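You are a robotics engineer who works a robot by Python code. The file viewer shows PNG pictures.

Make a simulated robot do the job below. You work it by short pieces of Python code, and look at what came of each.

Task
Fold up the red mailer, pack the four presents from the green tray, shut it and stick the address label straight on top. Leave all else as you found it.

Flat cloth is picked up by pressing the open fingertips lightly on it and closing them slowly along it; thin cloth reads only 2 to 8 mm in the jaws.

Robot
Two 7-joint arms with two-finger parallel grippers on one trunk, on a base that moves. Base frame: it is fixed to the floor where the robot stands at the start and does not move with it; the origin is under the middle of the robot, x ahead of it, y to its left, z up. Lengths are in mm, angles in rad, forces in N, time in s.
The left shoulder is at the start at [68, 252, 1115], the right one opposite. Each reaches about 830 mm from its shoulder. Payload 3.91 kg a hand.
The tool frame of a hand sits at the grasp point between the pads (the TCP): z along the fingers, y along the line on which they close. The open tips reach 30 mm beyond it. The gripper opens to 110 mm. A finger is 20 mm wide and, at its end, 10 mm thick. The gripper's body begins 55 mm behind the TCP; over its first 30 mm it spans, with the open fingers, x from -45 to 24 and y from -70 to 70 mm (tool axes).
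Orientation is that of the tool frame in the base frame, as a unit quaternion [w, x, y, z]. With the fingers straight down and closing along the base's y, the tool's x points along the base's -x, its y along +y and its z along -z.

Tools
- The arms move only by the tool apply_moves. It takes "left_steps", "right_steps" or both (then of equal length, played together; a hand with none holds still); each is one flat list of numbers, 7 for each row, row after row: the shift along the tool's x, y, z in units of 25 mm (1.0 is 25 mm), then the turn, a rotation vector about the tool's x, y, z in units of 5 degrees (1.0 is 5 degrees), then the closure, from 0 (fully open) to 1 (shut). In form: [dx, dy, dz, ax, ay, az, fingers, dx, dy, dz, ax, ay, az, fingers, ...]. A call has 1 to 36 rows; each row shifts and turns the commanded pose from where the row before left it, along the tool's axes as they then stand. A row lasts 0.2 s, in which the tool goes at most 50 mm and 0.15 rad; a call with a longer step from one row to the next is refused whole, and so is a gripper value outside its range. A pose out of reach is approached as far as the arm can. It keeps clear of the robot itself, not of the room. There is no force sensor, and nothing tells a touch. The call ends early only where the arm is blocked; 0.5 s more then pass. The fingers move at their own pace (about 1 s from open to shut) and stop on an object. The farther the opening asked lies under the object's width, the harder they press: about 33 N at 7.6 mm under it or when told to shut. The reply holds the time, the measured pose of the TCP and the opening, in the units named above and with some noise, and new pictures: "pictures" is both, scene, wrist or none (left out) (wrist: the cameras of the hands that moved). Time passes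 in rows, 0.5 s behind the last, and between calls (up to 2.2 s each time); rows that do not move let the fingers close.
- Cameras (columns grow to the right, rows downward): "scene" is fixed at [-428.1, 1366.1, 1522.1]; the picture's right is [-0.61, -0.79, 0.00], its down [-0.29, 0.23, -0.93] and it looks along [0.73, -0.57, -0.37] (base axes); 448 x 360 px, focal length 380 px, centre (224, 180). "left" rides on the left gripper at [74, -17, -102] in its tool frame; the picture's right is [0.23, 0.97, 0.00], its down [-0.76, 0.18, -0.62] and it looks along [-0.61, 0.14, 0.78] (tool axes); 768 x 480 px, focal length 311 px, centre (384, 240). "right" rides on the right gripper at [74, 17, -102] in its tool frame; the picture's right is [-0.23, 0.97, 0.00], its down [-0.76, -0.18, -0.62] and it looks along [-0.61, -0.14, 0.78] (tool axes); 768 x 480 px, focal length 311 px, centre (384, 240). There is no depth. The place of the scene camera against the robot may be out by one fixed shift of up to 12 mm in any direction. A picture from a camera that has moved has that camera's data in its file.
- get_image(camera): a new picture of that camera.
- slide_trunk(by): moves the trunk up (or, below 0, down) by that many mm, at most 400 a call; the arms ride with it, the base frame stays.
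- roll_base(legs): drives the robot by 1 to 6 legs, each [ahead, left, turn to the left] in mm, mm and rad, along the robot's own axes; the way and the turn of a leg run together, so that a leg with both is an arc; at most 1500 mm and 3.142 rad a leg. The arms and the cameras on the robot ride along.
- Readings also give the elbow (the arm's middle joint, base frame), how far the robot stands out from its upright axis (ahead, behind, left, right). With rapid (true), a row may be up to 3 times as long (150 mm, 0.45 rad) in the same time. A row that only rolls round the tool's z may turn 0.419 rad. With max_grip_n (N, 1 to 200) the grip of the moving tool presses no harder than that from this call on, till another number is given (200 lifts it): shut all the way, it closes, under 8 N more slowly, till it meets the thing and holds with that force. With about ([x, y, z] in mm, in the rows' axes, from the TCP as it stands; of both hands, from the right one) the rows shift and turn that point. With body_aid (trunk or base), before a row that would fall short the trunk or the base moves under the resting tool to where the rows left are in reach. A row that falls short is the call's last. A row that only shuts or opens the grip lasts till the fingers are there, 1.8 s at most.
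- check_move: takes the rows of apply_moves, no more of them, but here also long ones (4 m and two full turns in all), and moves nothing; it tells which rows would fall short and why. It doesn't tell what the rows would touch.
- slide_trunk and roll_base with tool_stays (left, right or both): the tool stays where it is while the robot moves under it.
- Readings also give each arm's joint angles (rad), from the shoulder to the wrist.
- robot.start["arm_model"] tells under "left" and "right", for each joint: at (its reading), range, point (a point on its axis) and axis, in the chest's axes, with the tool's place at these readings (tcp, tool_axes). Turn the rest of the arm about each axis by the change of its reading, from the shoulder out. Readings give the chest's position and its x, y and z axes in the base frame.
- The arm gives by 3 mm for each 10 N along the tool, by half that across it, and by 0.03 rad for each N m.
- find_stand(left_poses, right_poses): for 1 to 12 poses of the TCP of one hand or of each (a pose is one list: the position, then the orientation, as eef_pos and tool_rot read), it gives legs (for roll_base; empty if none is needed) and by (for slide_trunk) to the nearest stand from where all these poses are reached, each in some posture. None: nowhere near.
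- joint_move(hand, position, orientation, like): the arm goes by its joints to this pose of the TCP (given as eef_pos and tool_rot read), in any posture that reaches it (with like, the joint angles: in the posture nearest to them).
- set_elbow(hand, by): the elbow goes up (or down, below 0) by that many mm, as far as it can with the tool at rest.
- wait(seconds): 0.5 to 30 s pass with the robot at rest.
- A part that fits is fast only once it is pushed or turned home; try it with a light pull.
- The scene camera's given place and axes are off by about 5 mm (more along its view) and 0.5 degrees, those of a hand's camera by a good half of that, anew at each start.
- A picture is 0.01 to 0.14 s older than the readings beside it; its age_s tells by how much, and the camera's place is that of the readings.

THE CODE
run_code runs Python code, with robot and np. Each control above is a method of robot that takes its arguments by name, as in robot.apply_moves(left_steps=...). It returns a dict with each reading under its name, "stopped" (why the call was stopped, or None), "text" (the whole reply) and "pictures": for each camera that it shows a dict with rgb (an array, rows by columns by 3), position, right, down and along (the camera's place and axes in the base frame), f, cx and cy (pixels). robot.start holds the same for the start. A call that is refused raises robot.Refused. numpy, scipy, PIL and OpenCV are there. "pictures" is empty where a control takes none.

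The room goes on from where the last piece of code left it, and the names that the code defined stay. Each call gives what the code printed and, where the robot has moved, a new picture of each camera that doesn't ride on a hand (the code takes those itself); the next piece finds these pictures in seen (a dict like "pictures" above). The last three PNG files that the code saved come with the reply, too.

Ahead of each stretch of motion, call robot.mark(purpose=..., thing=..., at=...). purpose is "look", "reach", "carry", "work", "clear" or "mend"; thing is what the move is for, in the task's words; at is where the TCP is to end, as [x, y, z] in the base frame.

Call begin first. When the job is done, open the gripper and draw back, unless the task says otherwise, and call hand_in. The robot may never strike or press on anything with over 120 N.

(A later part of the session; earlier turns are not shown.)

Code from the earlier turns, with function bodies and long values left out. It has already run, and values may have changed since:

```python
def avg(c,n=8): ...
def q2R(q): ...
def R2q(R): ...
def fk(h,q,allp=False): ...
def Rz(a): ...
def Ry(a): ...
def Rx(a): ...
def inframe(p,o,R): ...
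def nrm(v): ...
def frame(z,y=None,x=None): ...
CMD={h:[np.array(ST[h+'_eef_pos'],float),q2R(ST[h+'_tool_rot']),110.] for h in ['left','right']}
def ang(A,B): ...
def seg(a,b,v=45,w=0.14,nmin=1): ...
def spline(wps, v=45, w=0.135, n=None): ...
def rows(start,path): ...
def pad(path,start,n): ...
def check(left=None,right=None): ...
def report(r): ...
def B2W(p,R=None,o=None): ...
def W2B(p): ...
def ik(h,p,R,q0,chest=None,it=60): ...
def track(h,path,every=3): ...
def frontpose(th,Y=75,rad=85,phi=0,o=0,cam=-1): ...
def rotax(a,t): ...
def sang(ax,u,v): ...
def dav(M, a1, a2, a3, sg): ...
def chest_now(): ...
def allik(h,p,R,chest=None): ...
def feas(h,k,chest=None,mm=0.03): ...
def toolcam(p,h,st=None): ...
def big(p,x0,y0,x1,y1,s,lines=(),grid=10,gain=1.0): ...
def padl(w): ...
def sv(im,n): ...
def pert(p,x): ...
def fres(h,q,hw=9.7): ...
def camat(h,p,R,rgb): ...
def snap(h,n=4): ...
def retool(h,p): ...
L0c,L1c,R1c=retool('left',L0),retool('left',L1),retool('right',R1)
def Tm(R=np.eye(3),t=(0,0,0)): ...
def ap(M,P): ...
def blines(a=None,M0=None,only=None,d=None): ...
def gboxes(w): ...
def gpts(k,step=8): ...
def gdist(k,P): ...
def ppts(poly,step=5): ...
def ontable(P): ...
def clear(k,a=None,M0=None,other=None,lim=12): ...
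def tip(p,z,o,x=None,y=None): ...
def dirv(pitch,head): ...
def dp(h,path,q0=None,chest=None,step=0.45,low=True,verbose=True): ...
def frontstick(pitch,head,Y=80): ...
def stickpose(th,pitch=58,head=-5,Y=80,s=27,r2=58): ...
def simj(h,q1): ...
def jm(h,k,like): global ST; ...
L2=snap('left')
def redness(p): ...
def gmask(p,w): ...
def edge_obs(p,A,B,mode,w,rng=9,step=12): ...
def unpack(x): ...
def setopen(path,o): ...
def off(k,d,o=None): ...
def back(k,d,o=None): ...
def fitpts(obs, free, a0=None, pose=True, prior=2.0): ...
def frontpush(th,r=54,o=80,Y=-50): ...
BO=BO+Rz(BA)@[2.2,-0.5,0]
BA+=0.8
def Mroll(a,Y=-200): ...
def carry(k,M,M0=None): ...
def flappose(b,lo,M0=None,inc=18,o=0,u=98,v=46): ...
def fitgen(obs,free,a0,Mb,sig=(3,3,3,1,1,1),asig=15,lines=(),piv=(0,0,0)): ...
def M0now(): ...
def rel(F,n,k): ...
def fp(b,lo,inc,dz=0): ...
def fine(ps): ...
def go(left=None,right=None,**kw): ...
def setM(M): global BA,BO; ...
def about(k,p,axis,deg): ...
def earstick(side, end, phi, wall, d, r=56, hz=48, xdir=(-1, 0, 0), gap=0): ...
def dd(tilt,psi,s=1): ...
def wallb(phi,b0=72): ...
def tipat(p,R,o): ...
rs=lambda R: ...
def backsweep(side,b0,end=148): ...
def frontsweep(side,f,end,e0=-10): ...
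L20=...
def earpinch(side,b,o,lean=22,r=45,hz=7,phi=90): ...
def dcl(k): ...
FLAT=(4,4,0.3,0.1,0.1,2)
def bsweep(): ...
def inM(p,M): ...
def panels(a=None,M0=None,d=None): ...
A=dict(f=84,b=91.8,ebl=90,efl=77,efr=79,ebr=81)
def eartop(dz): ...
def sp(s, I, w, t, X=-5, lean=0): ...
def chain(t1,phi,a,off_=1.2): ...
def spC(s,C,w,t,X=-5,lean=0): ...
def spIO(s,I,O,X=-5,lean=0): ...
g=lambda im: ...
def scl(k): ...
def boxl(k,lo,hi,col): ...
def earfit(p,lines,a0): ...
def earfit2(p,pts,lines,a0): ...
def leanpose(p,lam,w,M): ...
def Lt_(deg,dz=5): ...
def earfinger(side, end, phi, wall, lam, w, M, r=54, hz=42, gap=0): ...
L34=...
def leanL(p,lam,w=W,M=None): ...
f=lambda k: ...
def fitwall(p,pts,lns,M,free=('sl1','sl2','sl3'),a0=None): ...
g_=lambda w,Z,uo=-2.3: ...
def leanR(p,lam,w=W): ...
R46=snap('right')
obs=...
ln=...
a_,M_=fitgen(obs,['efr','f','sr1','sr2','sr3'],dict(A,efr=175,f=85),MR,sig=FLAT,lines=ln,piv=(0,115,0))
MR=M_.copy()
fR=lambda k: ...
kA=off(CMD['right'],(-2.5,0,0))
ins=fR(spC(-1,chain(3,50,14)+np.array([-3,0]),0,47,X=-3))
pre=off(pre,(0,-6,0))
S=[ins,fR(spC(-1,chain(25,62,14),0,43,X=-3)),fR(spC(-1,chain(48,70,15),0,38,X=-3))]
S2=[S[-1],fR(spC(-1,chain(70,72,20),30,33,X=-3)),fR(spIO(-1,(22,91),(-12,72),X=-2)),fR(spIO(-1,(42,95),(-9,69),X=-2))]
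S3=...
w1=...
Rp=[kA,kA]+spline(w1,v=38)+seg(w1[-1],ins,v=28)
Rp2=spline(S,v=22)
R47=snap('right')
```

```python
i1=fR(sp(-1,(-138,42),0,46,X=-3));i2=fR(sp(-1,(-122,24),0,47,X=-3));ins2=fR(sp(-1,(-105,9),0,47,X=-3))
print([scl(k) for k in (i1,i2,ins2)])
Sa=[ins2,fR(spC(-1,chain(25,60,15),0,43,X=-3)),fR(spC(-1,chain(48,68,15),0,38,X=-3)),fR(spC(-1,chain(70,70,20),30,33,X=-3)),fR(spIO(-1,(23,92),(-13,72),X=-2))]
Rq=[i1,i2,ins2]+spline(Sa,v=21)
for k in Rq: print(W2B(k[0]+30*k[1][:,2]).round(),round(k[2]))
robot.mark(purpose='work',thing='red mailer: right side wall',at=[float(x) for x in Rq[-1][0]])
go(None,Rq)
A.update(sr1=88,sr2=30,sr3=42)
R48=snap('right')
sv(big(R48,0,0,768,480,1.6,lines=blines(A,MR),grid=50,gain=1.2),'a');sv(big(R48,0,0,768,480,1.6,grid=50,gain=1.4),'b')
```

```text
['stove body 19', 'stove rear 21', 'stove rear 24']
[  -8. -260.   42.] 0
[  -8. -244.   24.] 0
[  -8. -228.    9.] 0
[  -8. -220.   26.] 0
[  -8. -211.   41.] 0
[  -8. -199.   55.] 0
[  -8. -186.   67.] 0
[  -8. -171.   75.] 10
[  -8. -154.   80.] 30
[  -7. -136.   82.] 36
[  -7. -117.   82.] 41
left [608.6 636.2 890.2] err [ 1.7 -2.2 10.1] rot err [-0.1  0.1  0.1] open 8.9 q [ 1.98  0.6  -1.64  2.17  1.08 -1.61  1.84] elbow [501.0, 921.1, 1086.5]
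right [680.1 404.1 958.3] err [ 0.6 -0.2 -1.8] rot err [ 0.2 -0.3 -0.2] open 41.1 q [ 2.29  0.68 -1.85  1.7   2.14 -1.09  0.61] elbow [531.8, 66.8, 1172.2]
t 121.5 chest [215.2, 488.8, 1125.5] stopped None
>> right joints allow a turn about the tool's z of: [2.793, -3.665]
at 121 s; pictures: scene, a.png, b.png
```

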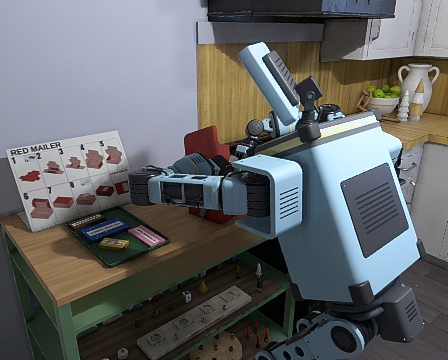

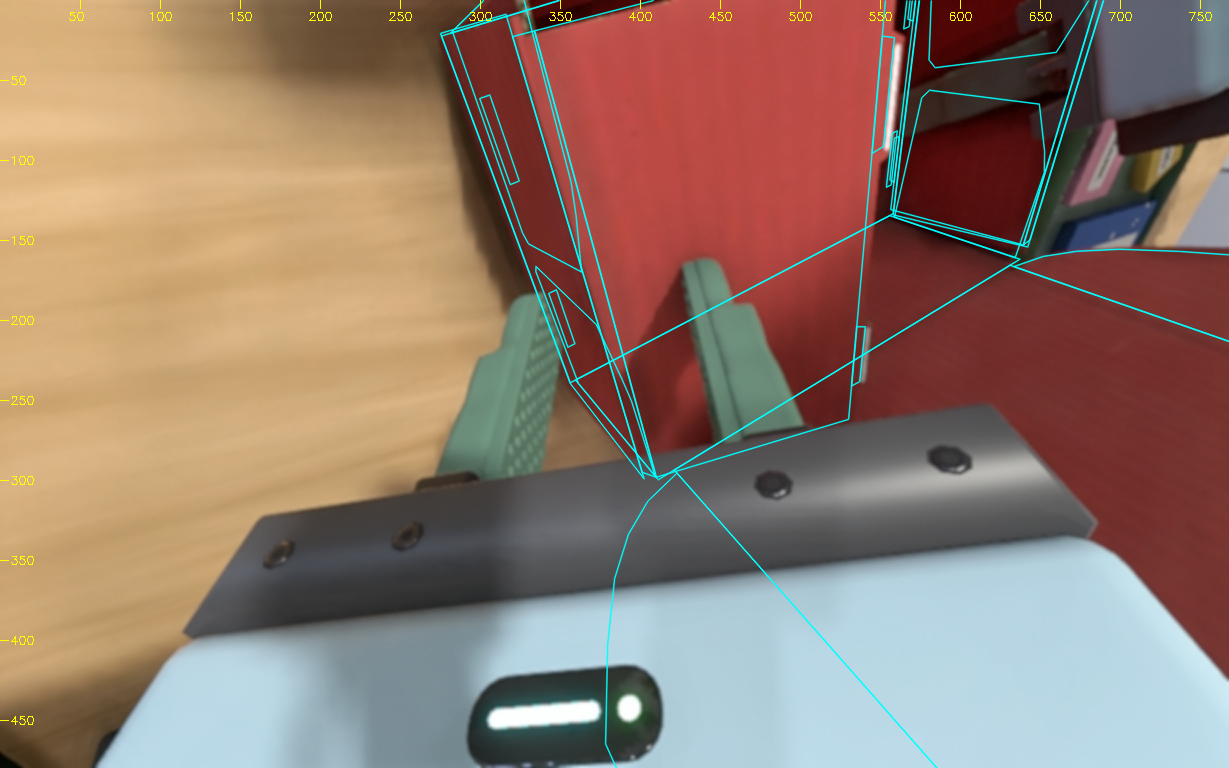

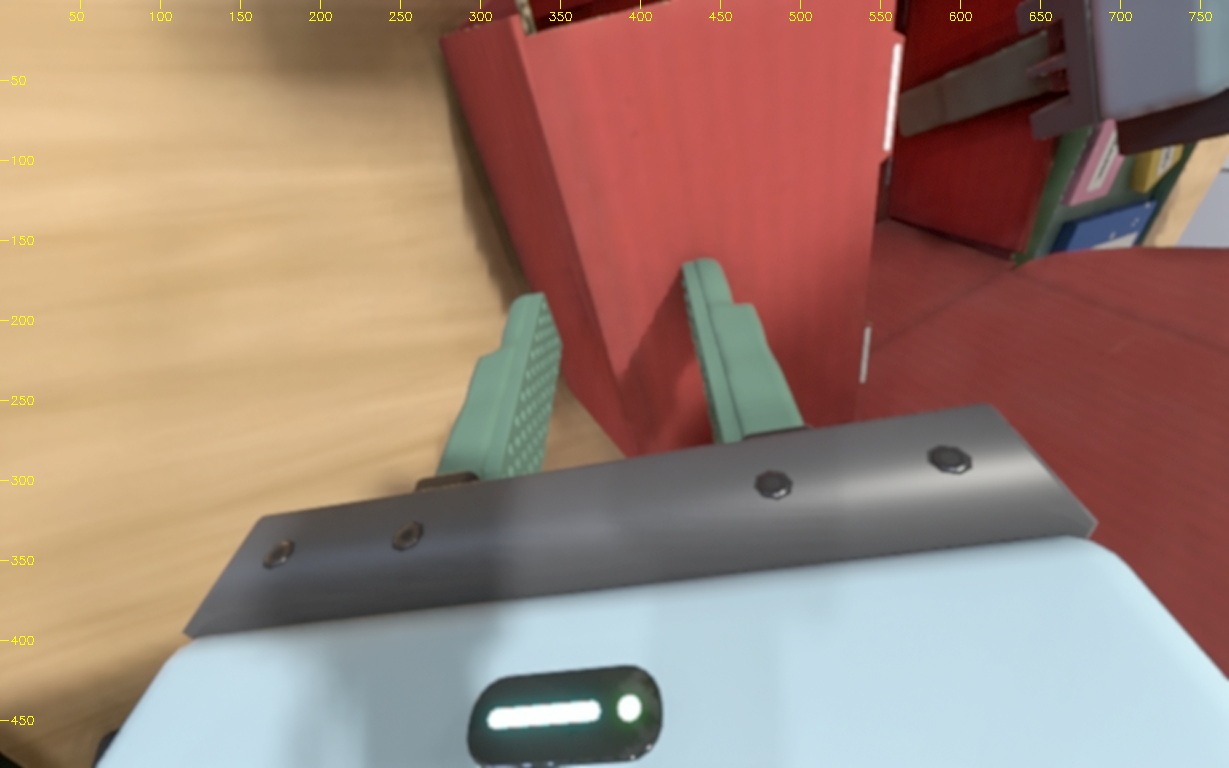

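```python
Sb=[CMD['right'],fR(spIO(-1,(43,92),(-8,68),X=-2)),fR(spIO(-1,(49,71),(-2.5,53),X=-2)),fR(spIO(-1,(41,47),(-2.3,40),X=-2))]
Rq=spline(Sb,v=16,w=0.09)
print([round(k[2],1) for k in Rq])
prev=CMD['right'][2]
for k in Rq:
    if abs(k[2]-prev)<3.2: k[2]=prev
    prev=k[2]
for k in Rq: print(W2B(k[0]+30*k[1][:,2]).round(),round(k[2],1))
robot.mark(purpose='work',thing='red mailer: right side wall',at=[float(x) for x in Rq[-1][0]])
go(None,Rq)
A.update(sr1=90,sr2=55,sr3=78)
R49=snap('right')
sv(big(R49,0,0,768,480,1.6,lines=blines(A,MR),grid=50,gain=1.2),'a');sv(big(R49,230,0,500,200,4,grid=20,gain=1.6),'b')
```

```text
[54.7, 55.3, 53.0, 48.4, 43.9]
[  -7. -106.   80.] 54.7
[  -7. -100.   71.] 54.7
[  -7. -100.   59.] 54.7
[  -7. -101.   50.] 48.4
[  -7. -103.   44.] 43.9
left [608.5 636.2 890.2] err [ 1.6 -2.2 10.1] rot err [-0.1  0.1  0.1] open 8.9 q [ 1.99  0.6  -1.64  2.18  1.09 -1.62  1.84] elbow [499.0, 923.1, 1084.1]
right [672.1 426.1 926.6] err [-0.1 -1.2  1.6] rot err [ 0.1 -0.2 -0.1] open 41.9 q [ 2.41  0.46 -2.01  1.72  1.94 -1.13  0.87] elbow [551.2, 132.3, 1199.1]
t 122.9 chest [214.7, 488.3, 1122.5] stopped None
>> right joints allow a turn about the tool's z of: [2.443, -3.84]
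at 123 s; pictures: scene, a.png, b.png
```

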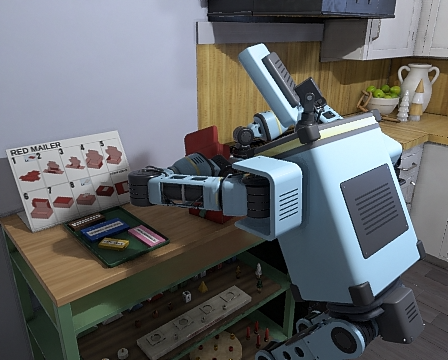

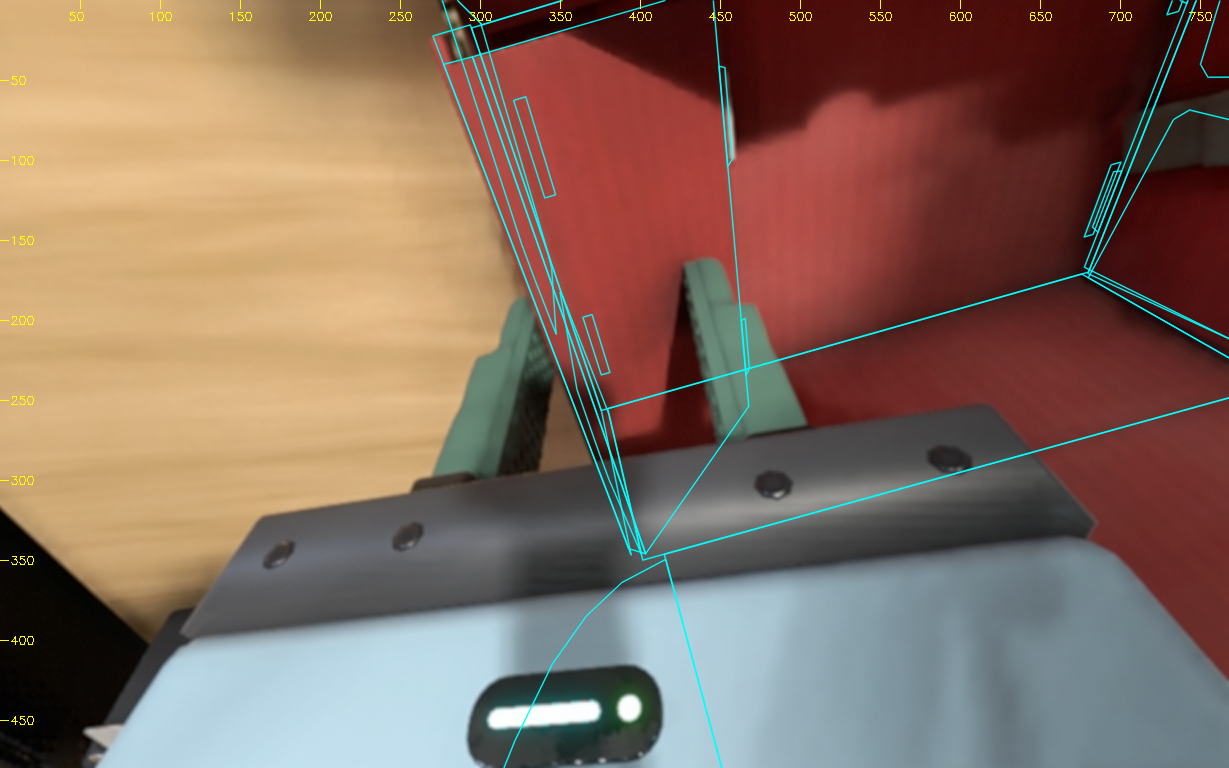

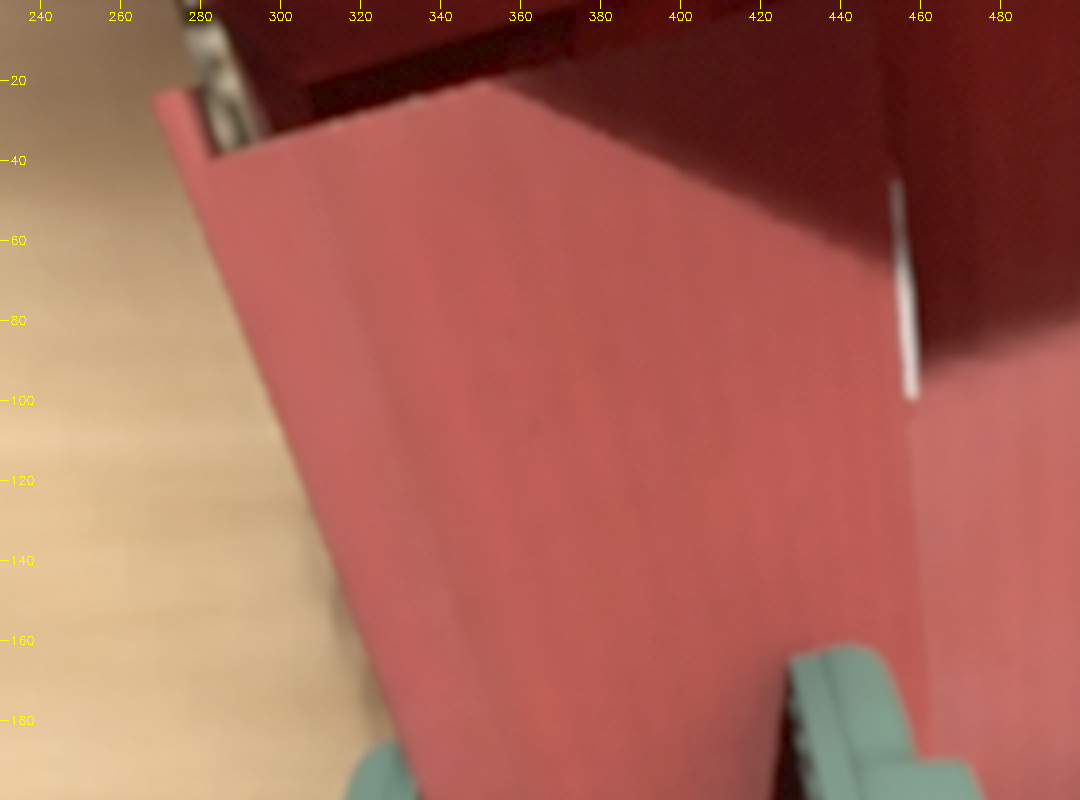

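```python
gR=lambda w,Z,uo=-2.3:fR(sp(-1,(w+uo,Z),w,0,X=-2))
Rq=[fR(sp(-1,(37.5,35),40,5,X=-2)),gR(40,22),gR(40,11),gR(40,11)]+[gR(w,11.5) for w in (33,27,21,15,9.5)]
kS=fR(sp(-1,(3.3,11.5),0,0,X=-2));Rq+=[kS,kS]
robot.mark(purpose='work',thing='red mailer: right side wall',at=[float(x) for x in kS[0]])
r=go(None,Rq)
print([l for l in r['text'].split('\n') if not any(l.startswith(x) for x in ('left','right','chest','trunk','robot','stands','clock'))])
R50=snap('right',6)
sv(big(R50,0,0,768,480,1.6,grid=50,gain=1.5),'b');sv(big(R50,240,0,440,200,5.5,grid=10,gain=2.0),'a')
```

```text
left [608.3 636.4 890.2] err [ 1.4 -2.  10.1] rot err [-0.1  0.1  0.1] open 8.9 q [ 1.98  0.6  -1.64  2.17  1.09 -1.61  1.84] elbow [501.8, 917.3, 1089.5]
right [675.7 416.  894.3] err [ 0.  -0.5  1. ] rot err [ 0.2 -0.2 -0.1] open 8.8 q [ 2.4   0.38 -2.1   1.71  1.84 -1.14  0.94] elbow [558.3, 156.7, 1202.9]
t 125.5 chest [215.4, 489.1, 1123.7] stopped None
>> right joints allow a turn about the tool's z of: [2.269, -3.84]
[]
at 126 s; pictures: scene, b.png, a.png
```

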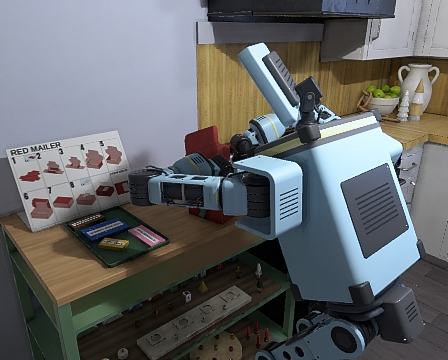

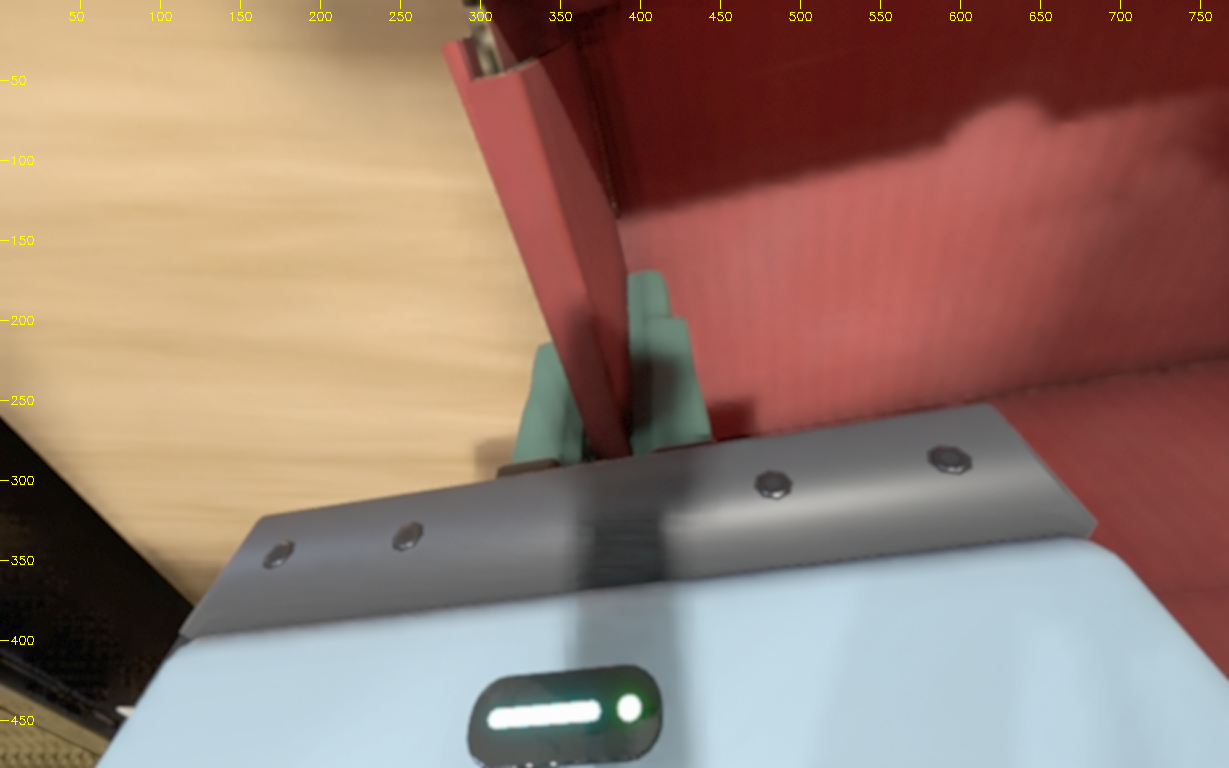

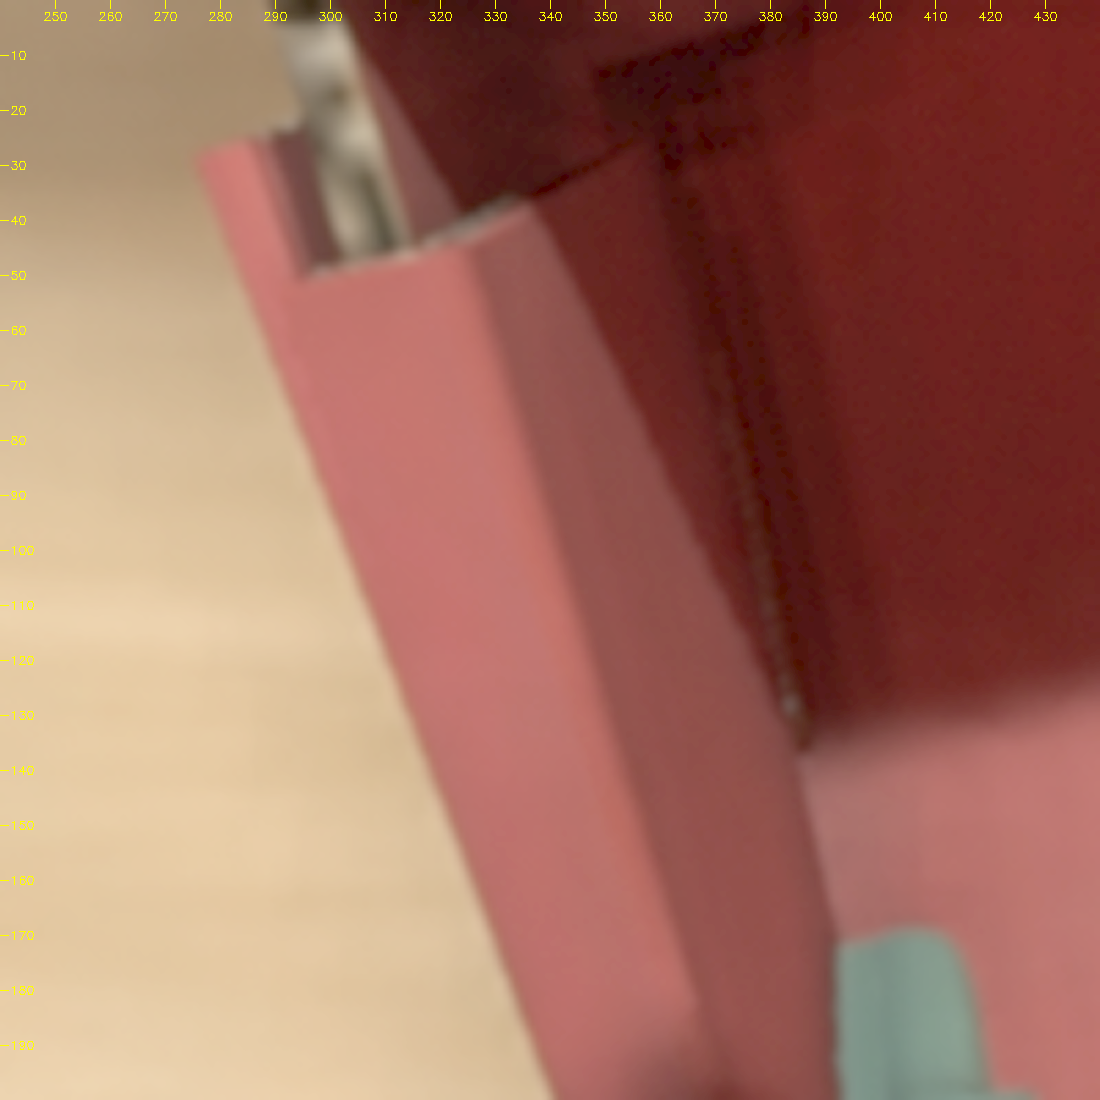

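```python
kP=leanpose((6,-114.8,9),20,0,MR);kQ=leanpose((6,-114.8,2.0),21.5,0,MR);kQ2=off(kQ,(0,0,-2))
robot.mark(purpose='work',thing='red mailer: right side wall, press tabs home',at=[float(x) for x in kQ2[0]])
r=go(None,seg(CMD['right'],kP,nmin=4)+[kQ],max_grip_n=13)
print([l for l in r['text'].split('\n') if not any(l.startswith(x) for x in ('left','right','chest','trunk','robot','stands','clock'))])
r=go(None,[kQ2,kQ2],max_grip_n=200)
print([l for l in r['text'].split('\n') if not any(l.startswith(x) for x in ('left','right','chest','trunk','robot','stands','clock'))])
Rhold=[CMD['right'][0].copy(),CMD['right'][1].copy(),0.]
R51=snap('right',6);L51=snap('left',6)
sv(big(R51,0,0,768,480,1.6,grid=50,gain=1.5),'b');sv(np.hstack([big(R51,230,130,350,240,5.5,grid=10,gain=1.6),big(L51,420,130,540,240,5.5,grid=10,gain=1.6)]),'a')
```

```text
left [609.4 634.6 889.6] err [ 2.5 -3.8  9.5] rot err [-0.2  0.1 -0.7] open 8.9 q [ 1.98  0.6  -1.64  2.18  1.08 -1.61  1.83] elbow [502.0, 919.5, 1088.0]
right [677.5 417.1 890.1] err [4.7 1.4 8.3] rot err [-0.2  0.1 -0.7] open 9.5 q [ 2.46  0.44 -2.2   1.98  1.32 -0.92  1.38] elbow [548.5, 137.8, 1216.9]
t 126.9 chest [214.1, 487.9, 1124.4] stopped None
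>> right joints allow a turn about the tool's z of: [1.745, -4.538]
[]
left [609.3 634.7 889.6] err [ 2.4 -3.7  9.5] rot err [-0.2  0.1 -0.7] open 8.9 q [ 1.98  0.6  -1.64  2.17  1.08 -1.61  1.83] elbow [502.0, 919.5, 1088.0]
right [677.5 417.1 890. ] err [ 4.7  1.4 10.2] rot err [-0.2  0.1 -0.5] open 9.1 q [ 2.46  0.44 -2.2   1.98  1.32 -0.92  1.38] elbow [548.5, 137.8, 1216.9]
t 127.4 chest [213.8, 487.9, 1124.3] stopped None
>> right joints allow a turn about the tool's z of: [1.745, -4.538]
[]
at 127 s; pictures: scene, b.png, a.png
```

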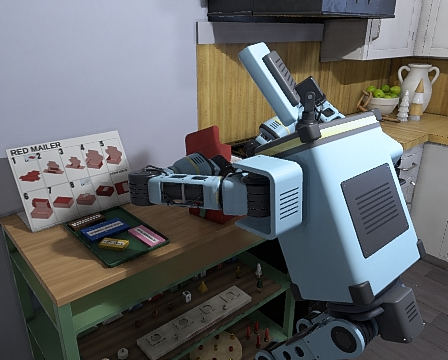

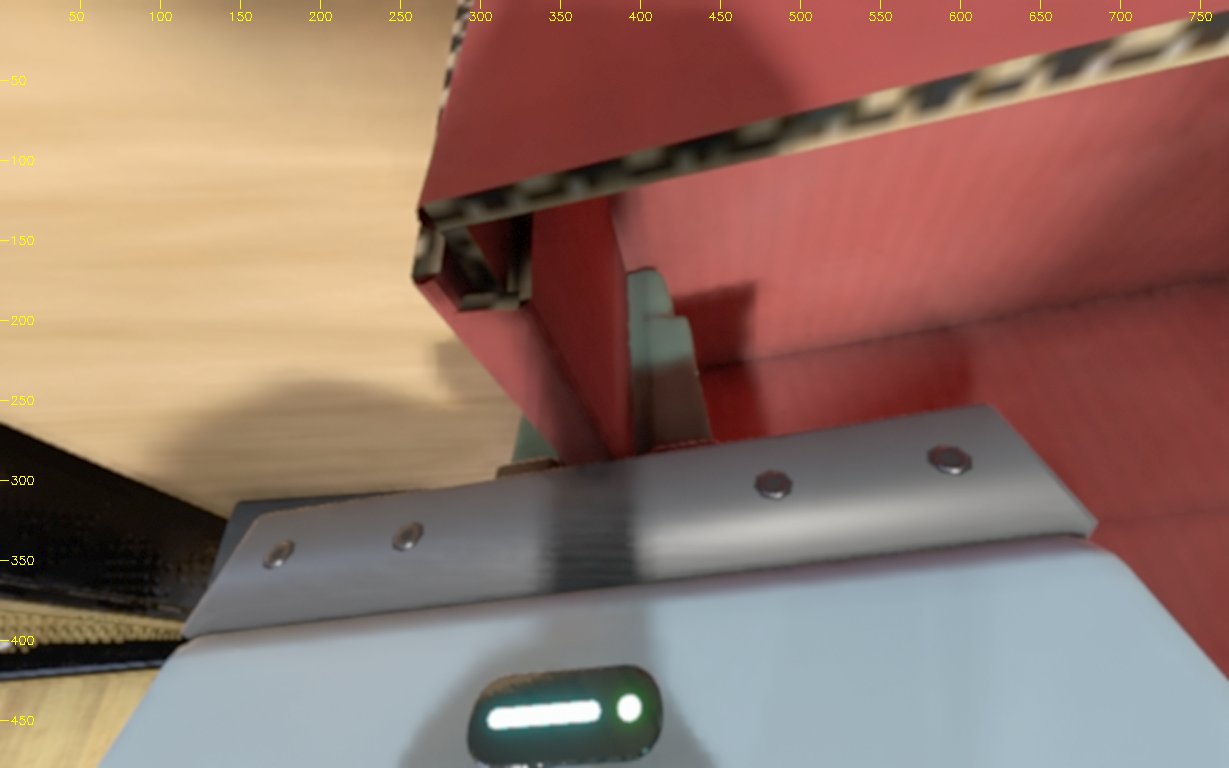

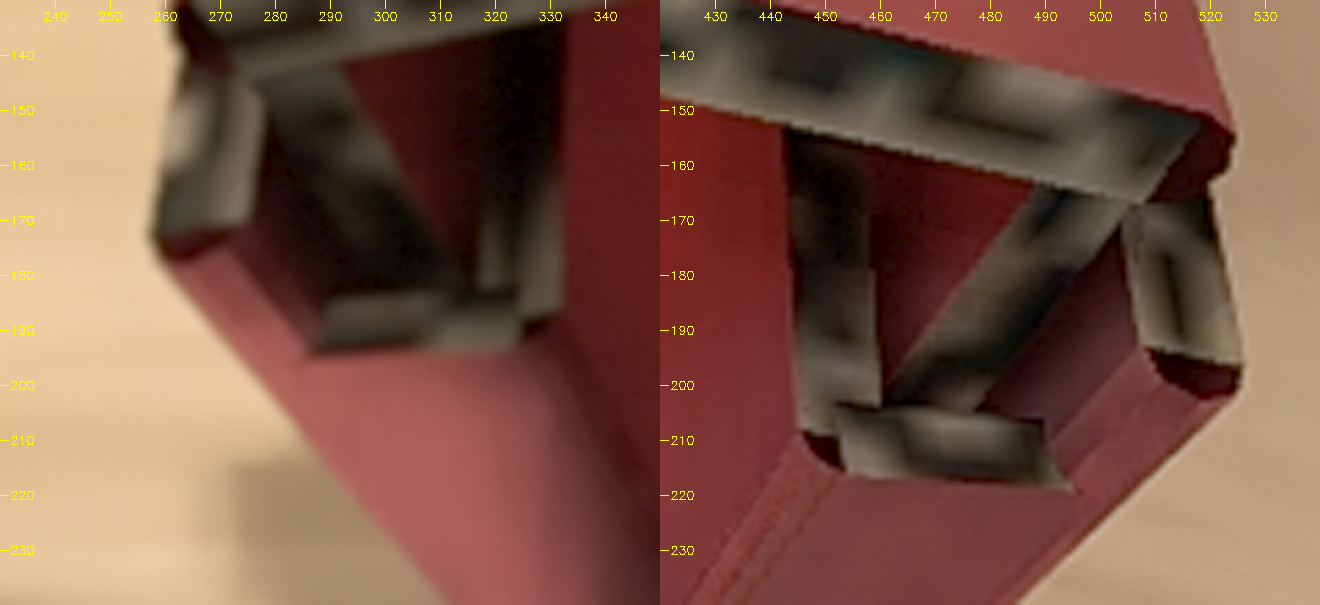

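```python
k1=[CMD['left'][0].copy(),CMD['left'][1],26.];k1=off(k1,(0,-3,0));k2=off(k1,(0,0,12));k3=off(k1,(0,0,22))
robot.mark(purpose='clear',thing='red mailer: left side wall',at=[float(x) for x in k3[0]])
r=go([k1,k1,k2,k3])
L52=snap('left',6)
sv(big(L52,0,0,768,480,1.6,grid=50,gain=1.5),'b');sv(big(L52,330,70,560,260,4.5,grid=10,gain=1.6),'a')
```

```text
left [607.6 634.1 902.4] err [-0.2 -1.4  0.3] rot err [-0.1  0.  -0.1] open 25.9 q [ 2.    0.6  -1.62  2.18  1.11 -1.64  1.84] elbow [499.1, 920.4, 1094.9]
right [677.4 417.1 890. ] err [ 4.6  1.4 10.2] rot err [-0.2 -0.1 -0.5] open 9.0 q [ 2.46  0.44 -2.19  1.99  1.32 -0.92  1.39] elbow [548.5, 137.8, 1216.9]
t 128.7 chest [215.1, 490.3, 1124.0] stopped None
>> left joints allow a turn about the tool's z of: [5.061, -1.396]
at 129 s; pictures: scene, b.png, a.png
```

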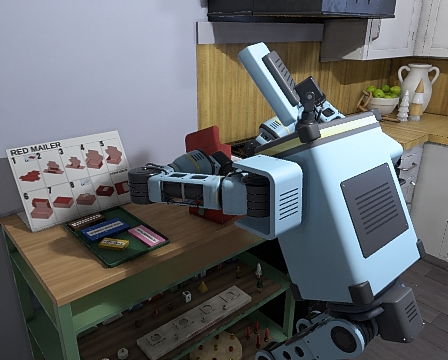

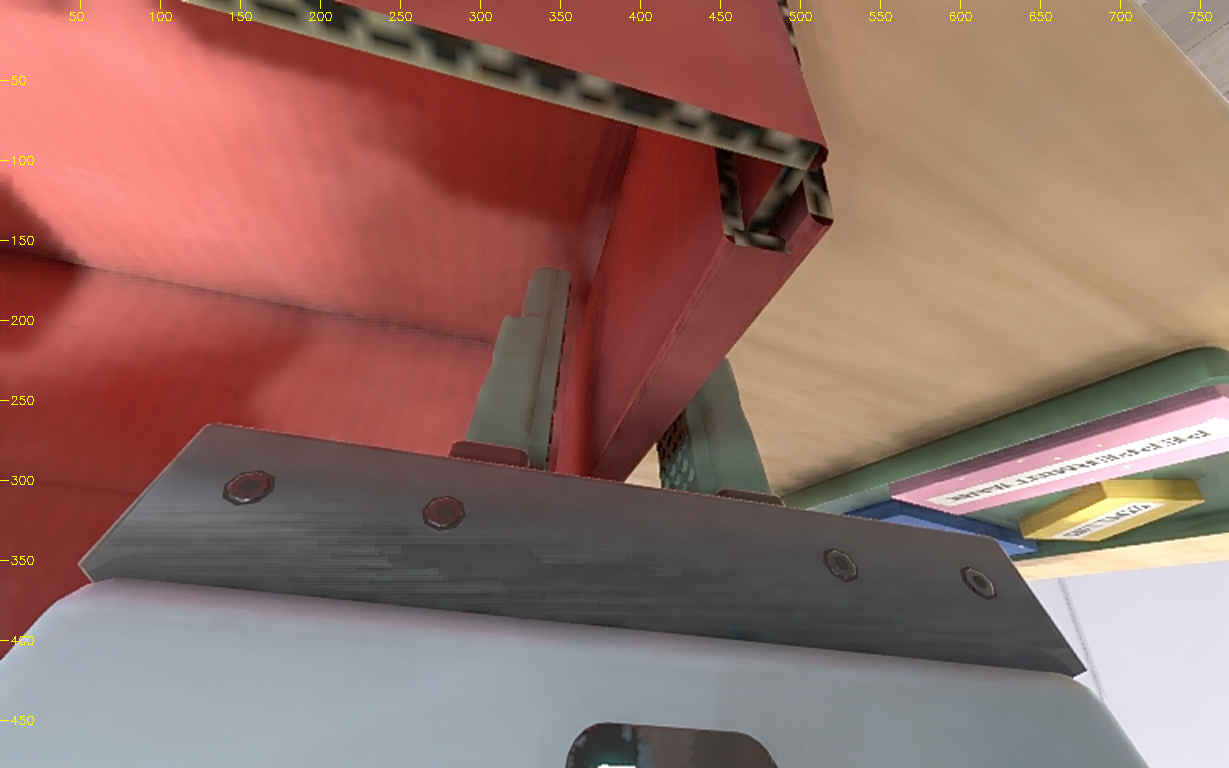

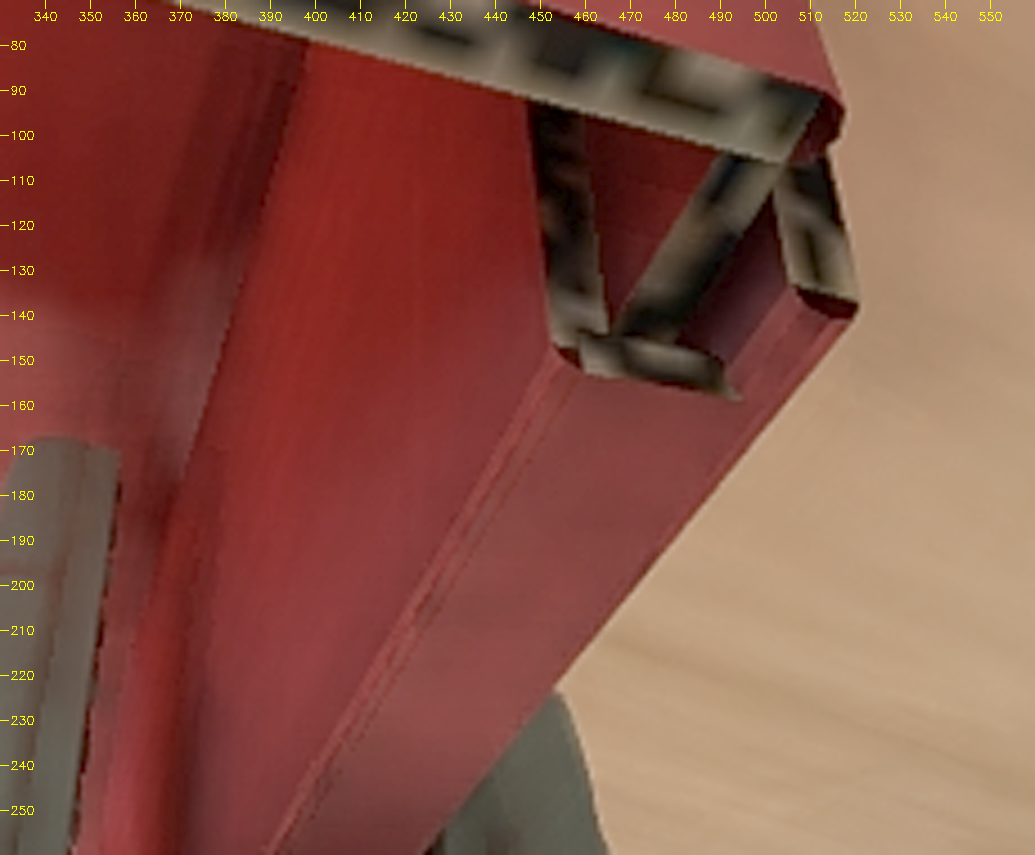

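```python
p=L52
sv(big(L52,340,60,440,220,7,grid=10,gain=2.2),'b')
pts=[('sl1',(-77,79),(514,137)),('sl2',(-73,6.5),(458,147)),('sl2',(-73,0),(492,154)),('f',(-79.1,115),(510,97))]
lns=[('sl3',(-70,77),(70,77),(398,79)),('sl3',(-70,77),(70,77),(381,140)),('sl2',(-70,6.5),(70,6.5),(397,250)),('base',(76.2,-100),(76.2,100),(60,168)),('base',(76.2,-100),(76.2,100),(300,213)),('f',(-79.1,-100),(-79.1,100),(200,12)),('sl1',(-77,0),(-77,79),(492,5)),('sl3',(-73,0),(-70.5,77),(453,100))]
a52,M52=fitwall(p,[(p,)+x for x in pts],[(p,)+x for x in lns],M0now()@Tm(t=(2,-4,0)),free=('sl1','sl2','sl3','f'),a0=dict(A,sl1=90,sl2=84,sl3=96))
sv(big(L52,330,0,560,260,4.2,lines=blines(a52,M52),grid=10,gain=1.6),'a')
```

```text
pose [-5.7 -0.  -0.1  0.1  0.1 -0.6] {'sl1': 89.8, 'sl2': 87.6, 'sl3': 90.4, 'f': 85.8} res [-1.  -2.  -0.1 -0.2  5.8  1.2  0.1  0.4  0.3 -0.   1.1  0.6 -0.4  0.4
 -2.8  1. ]
[(-0.3, 79.0), (6.2, 79.3), (9.2, 2.4), (9.3, -0.6)]
at 129 s; pictures: b.png, a.png
```

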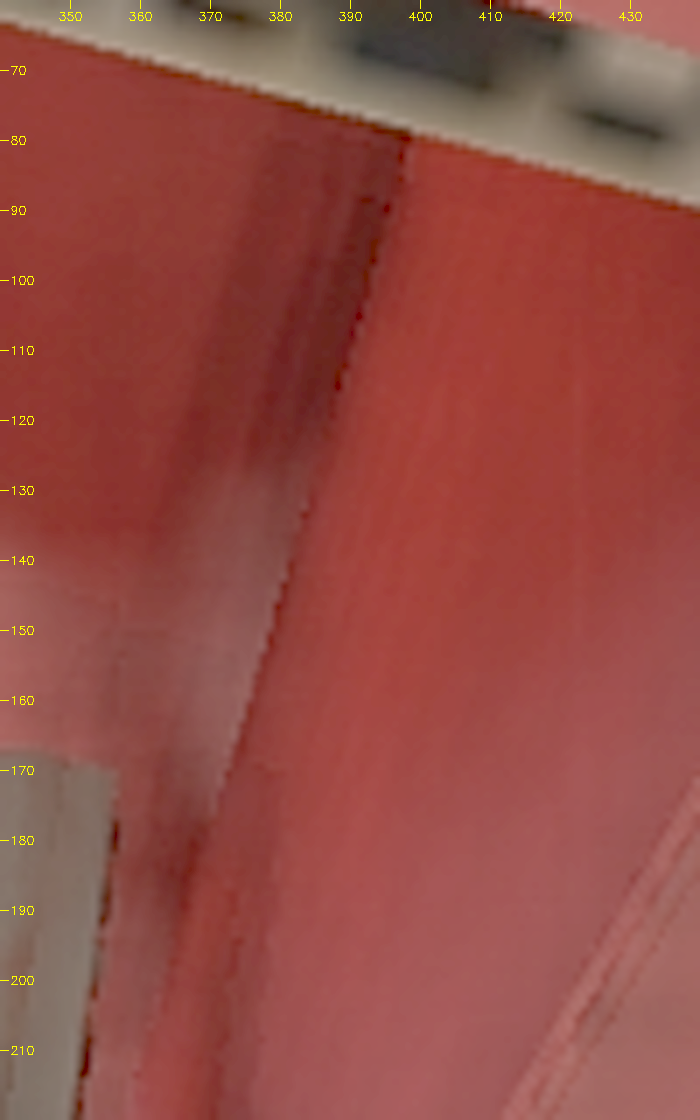

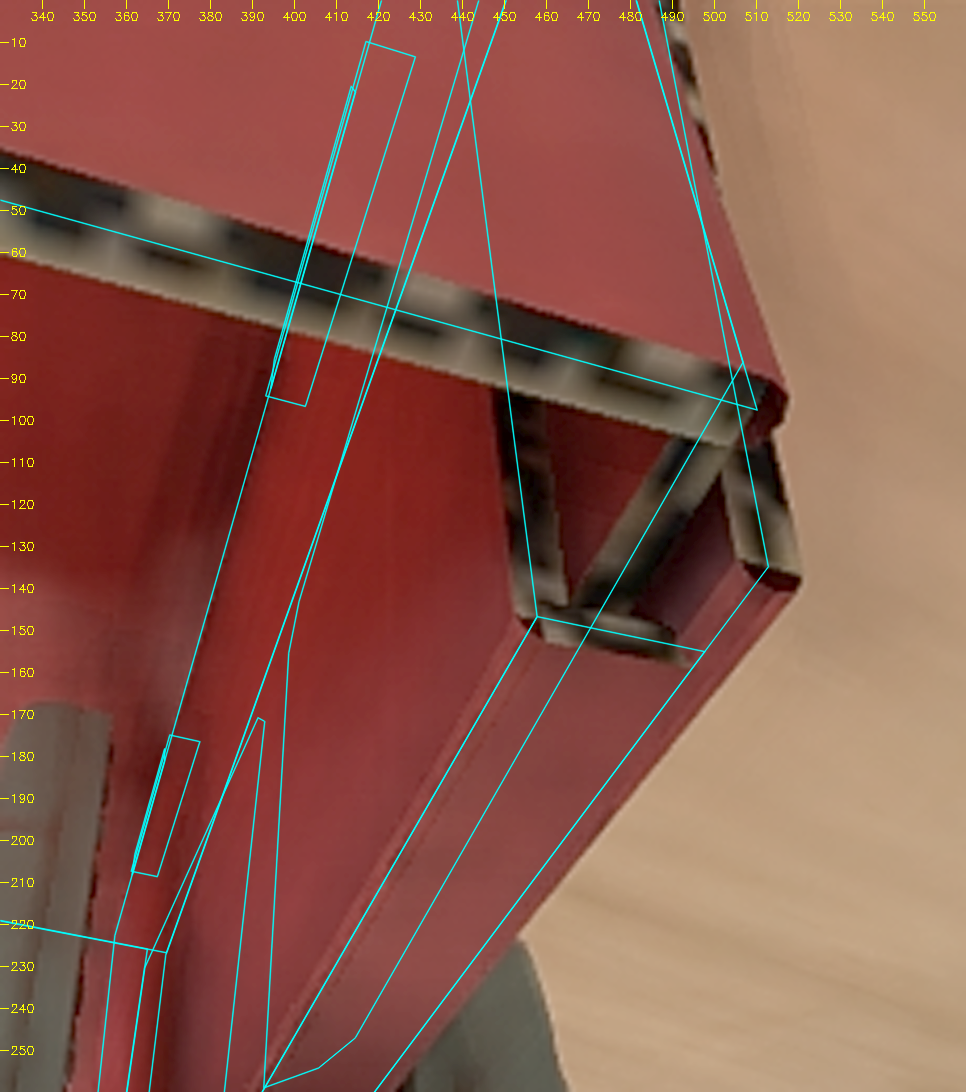

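```python
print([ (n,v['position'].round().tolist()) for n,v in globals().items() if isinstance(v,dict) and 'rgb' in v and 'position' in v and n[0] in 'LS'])
sv(big(L1c,0,0,768,480,1.6,grid=50),'a');sv(big(L2,0,0,768,480,1.6,grid=50),'b');sv(big(L20,0,0,768,480,1.6,grid=50),'c')
```

```text
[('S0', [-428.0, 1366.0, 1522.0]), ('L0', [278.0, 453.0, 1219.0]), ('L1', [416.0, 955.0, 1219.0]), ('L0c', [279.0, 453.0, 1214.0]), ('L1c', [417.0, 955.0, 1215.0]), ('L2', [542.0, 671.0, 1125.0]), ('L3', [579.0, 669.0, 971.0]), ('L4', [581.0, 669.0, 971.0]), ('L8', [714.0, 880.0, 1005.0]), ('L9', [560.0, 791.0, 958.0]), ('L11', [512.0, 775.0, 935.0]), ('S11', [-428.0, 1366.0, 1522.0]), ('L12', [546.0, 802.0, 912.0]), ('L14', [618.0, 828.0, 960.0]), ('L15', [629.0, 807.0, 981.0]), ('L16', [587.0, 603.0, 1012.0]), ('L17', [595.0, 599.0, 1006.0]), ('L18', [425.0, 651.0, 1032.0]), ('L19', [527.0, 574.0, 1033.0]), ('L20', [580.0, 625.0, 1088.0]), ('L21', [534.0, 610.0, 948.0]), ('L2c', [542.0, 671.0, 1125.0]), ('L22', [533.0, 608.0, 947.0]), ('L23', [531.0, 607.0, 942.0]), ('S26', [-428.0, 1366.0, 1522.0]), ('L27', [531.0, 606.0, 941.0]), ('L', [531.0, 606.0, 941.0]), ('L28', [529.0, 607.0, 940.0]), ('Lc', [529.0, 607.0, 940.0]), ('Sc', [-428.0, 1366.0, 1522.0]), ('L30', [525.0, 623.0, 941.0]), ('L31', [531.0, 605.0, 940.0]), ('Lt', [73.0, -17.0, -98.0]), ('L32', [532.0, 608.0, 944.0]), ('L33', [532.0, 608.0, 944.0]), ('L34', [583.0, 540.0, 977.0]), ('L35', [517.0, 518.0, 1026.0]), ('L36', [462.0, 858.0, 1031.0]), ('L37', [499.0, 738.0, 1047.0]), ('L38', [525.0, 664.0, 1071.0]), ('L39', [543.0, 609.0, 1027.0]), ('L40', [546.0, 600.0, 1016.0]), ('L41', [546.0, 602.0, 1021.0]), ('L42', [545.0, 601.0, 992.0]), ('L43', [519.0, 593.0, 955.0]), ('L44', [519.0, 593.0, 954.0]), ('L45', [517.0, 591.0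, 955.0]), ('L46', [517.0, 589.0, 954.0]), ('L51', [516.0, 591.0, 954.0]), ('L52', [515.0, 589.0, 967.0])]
at 129 s; pictures: a.png, b.png, c.png
```

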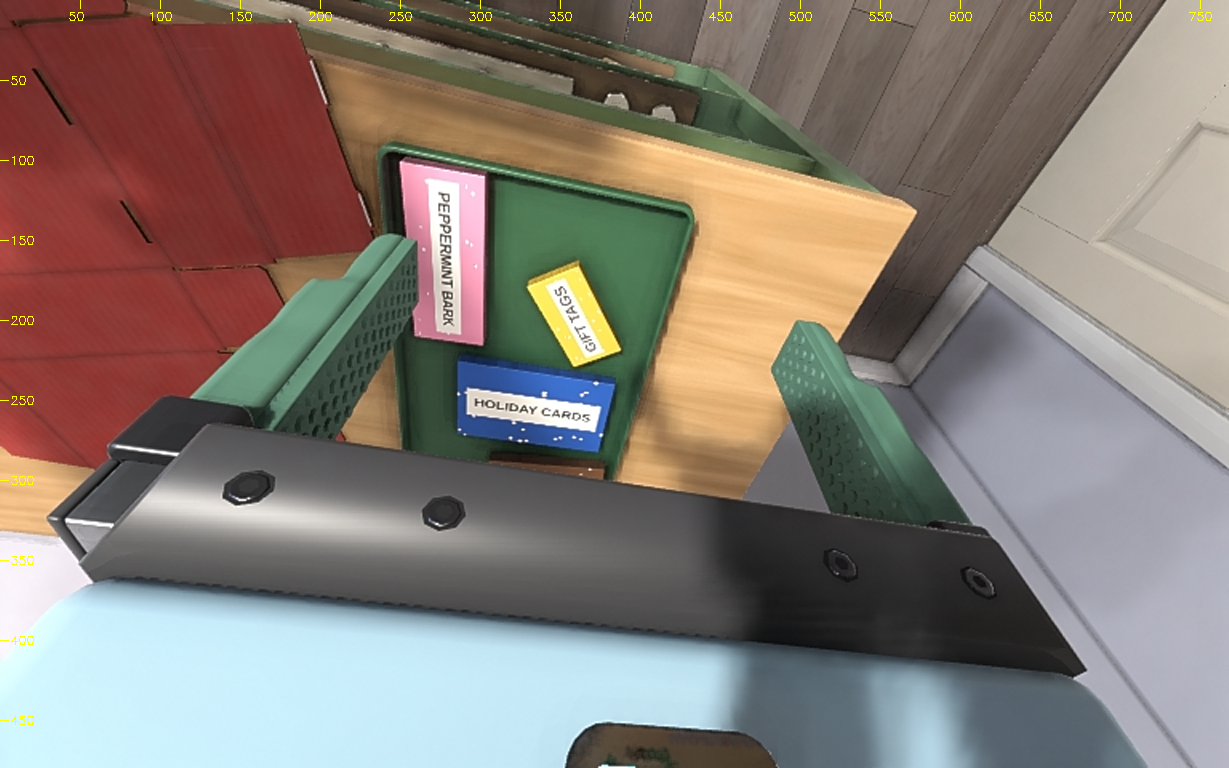

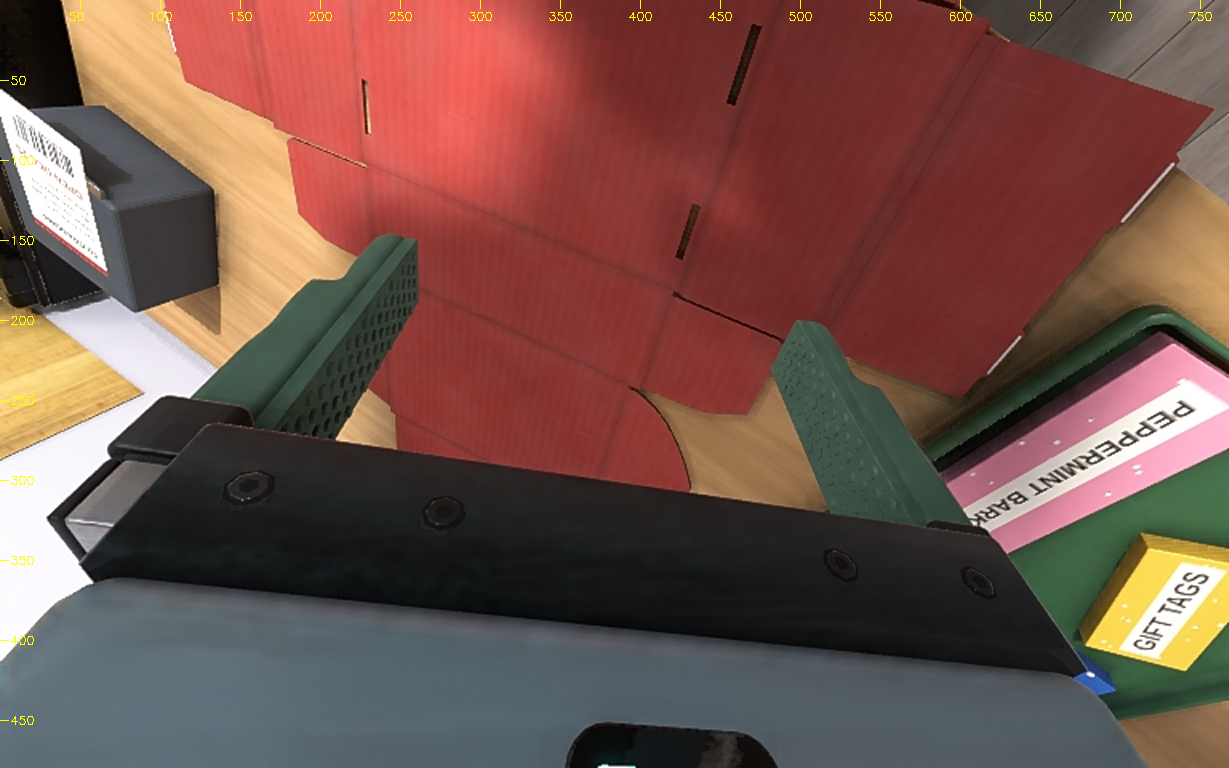

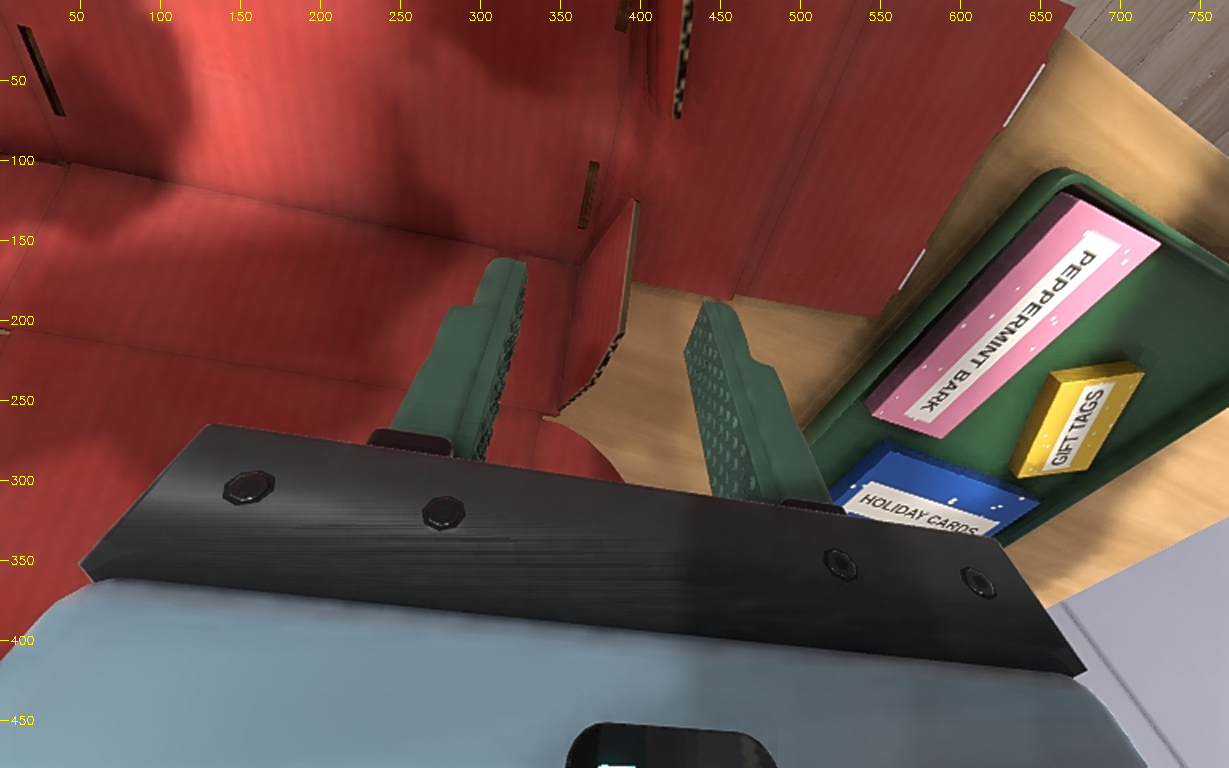

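```python
sv(big(L1c,230,80,440,310,5,grid=10,gain=1.2),'a');sv(big(L20,510,95,740,345,4.6,grid=10,gain=1.2),'b');sv(big(L34,520,220,768,345,5,grid=10,gain=1.2),'c')
```

```text
at 129 s; pictures: a.png, b.png, c.png
```

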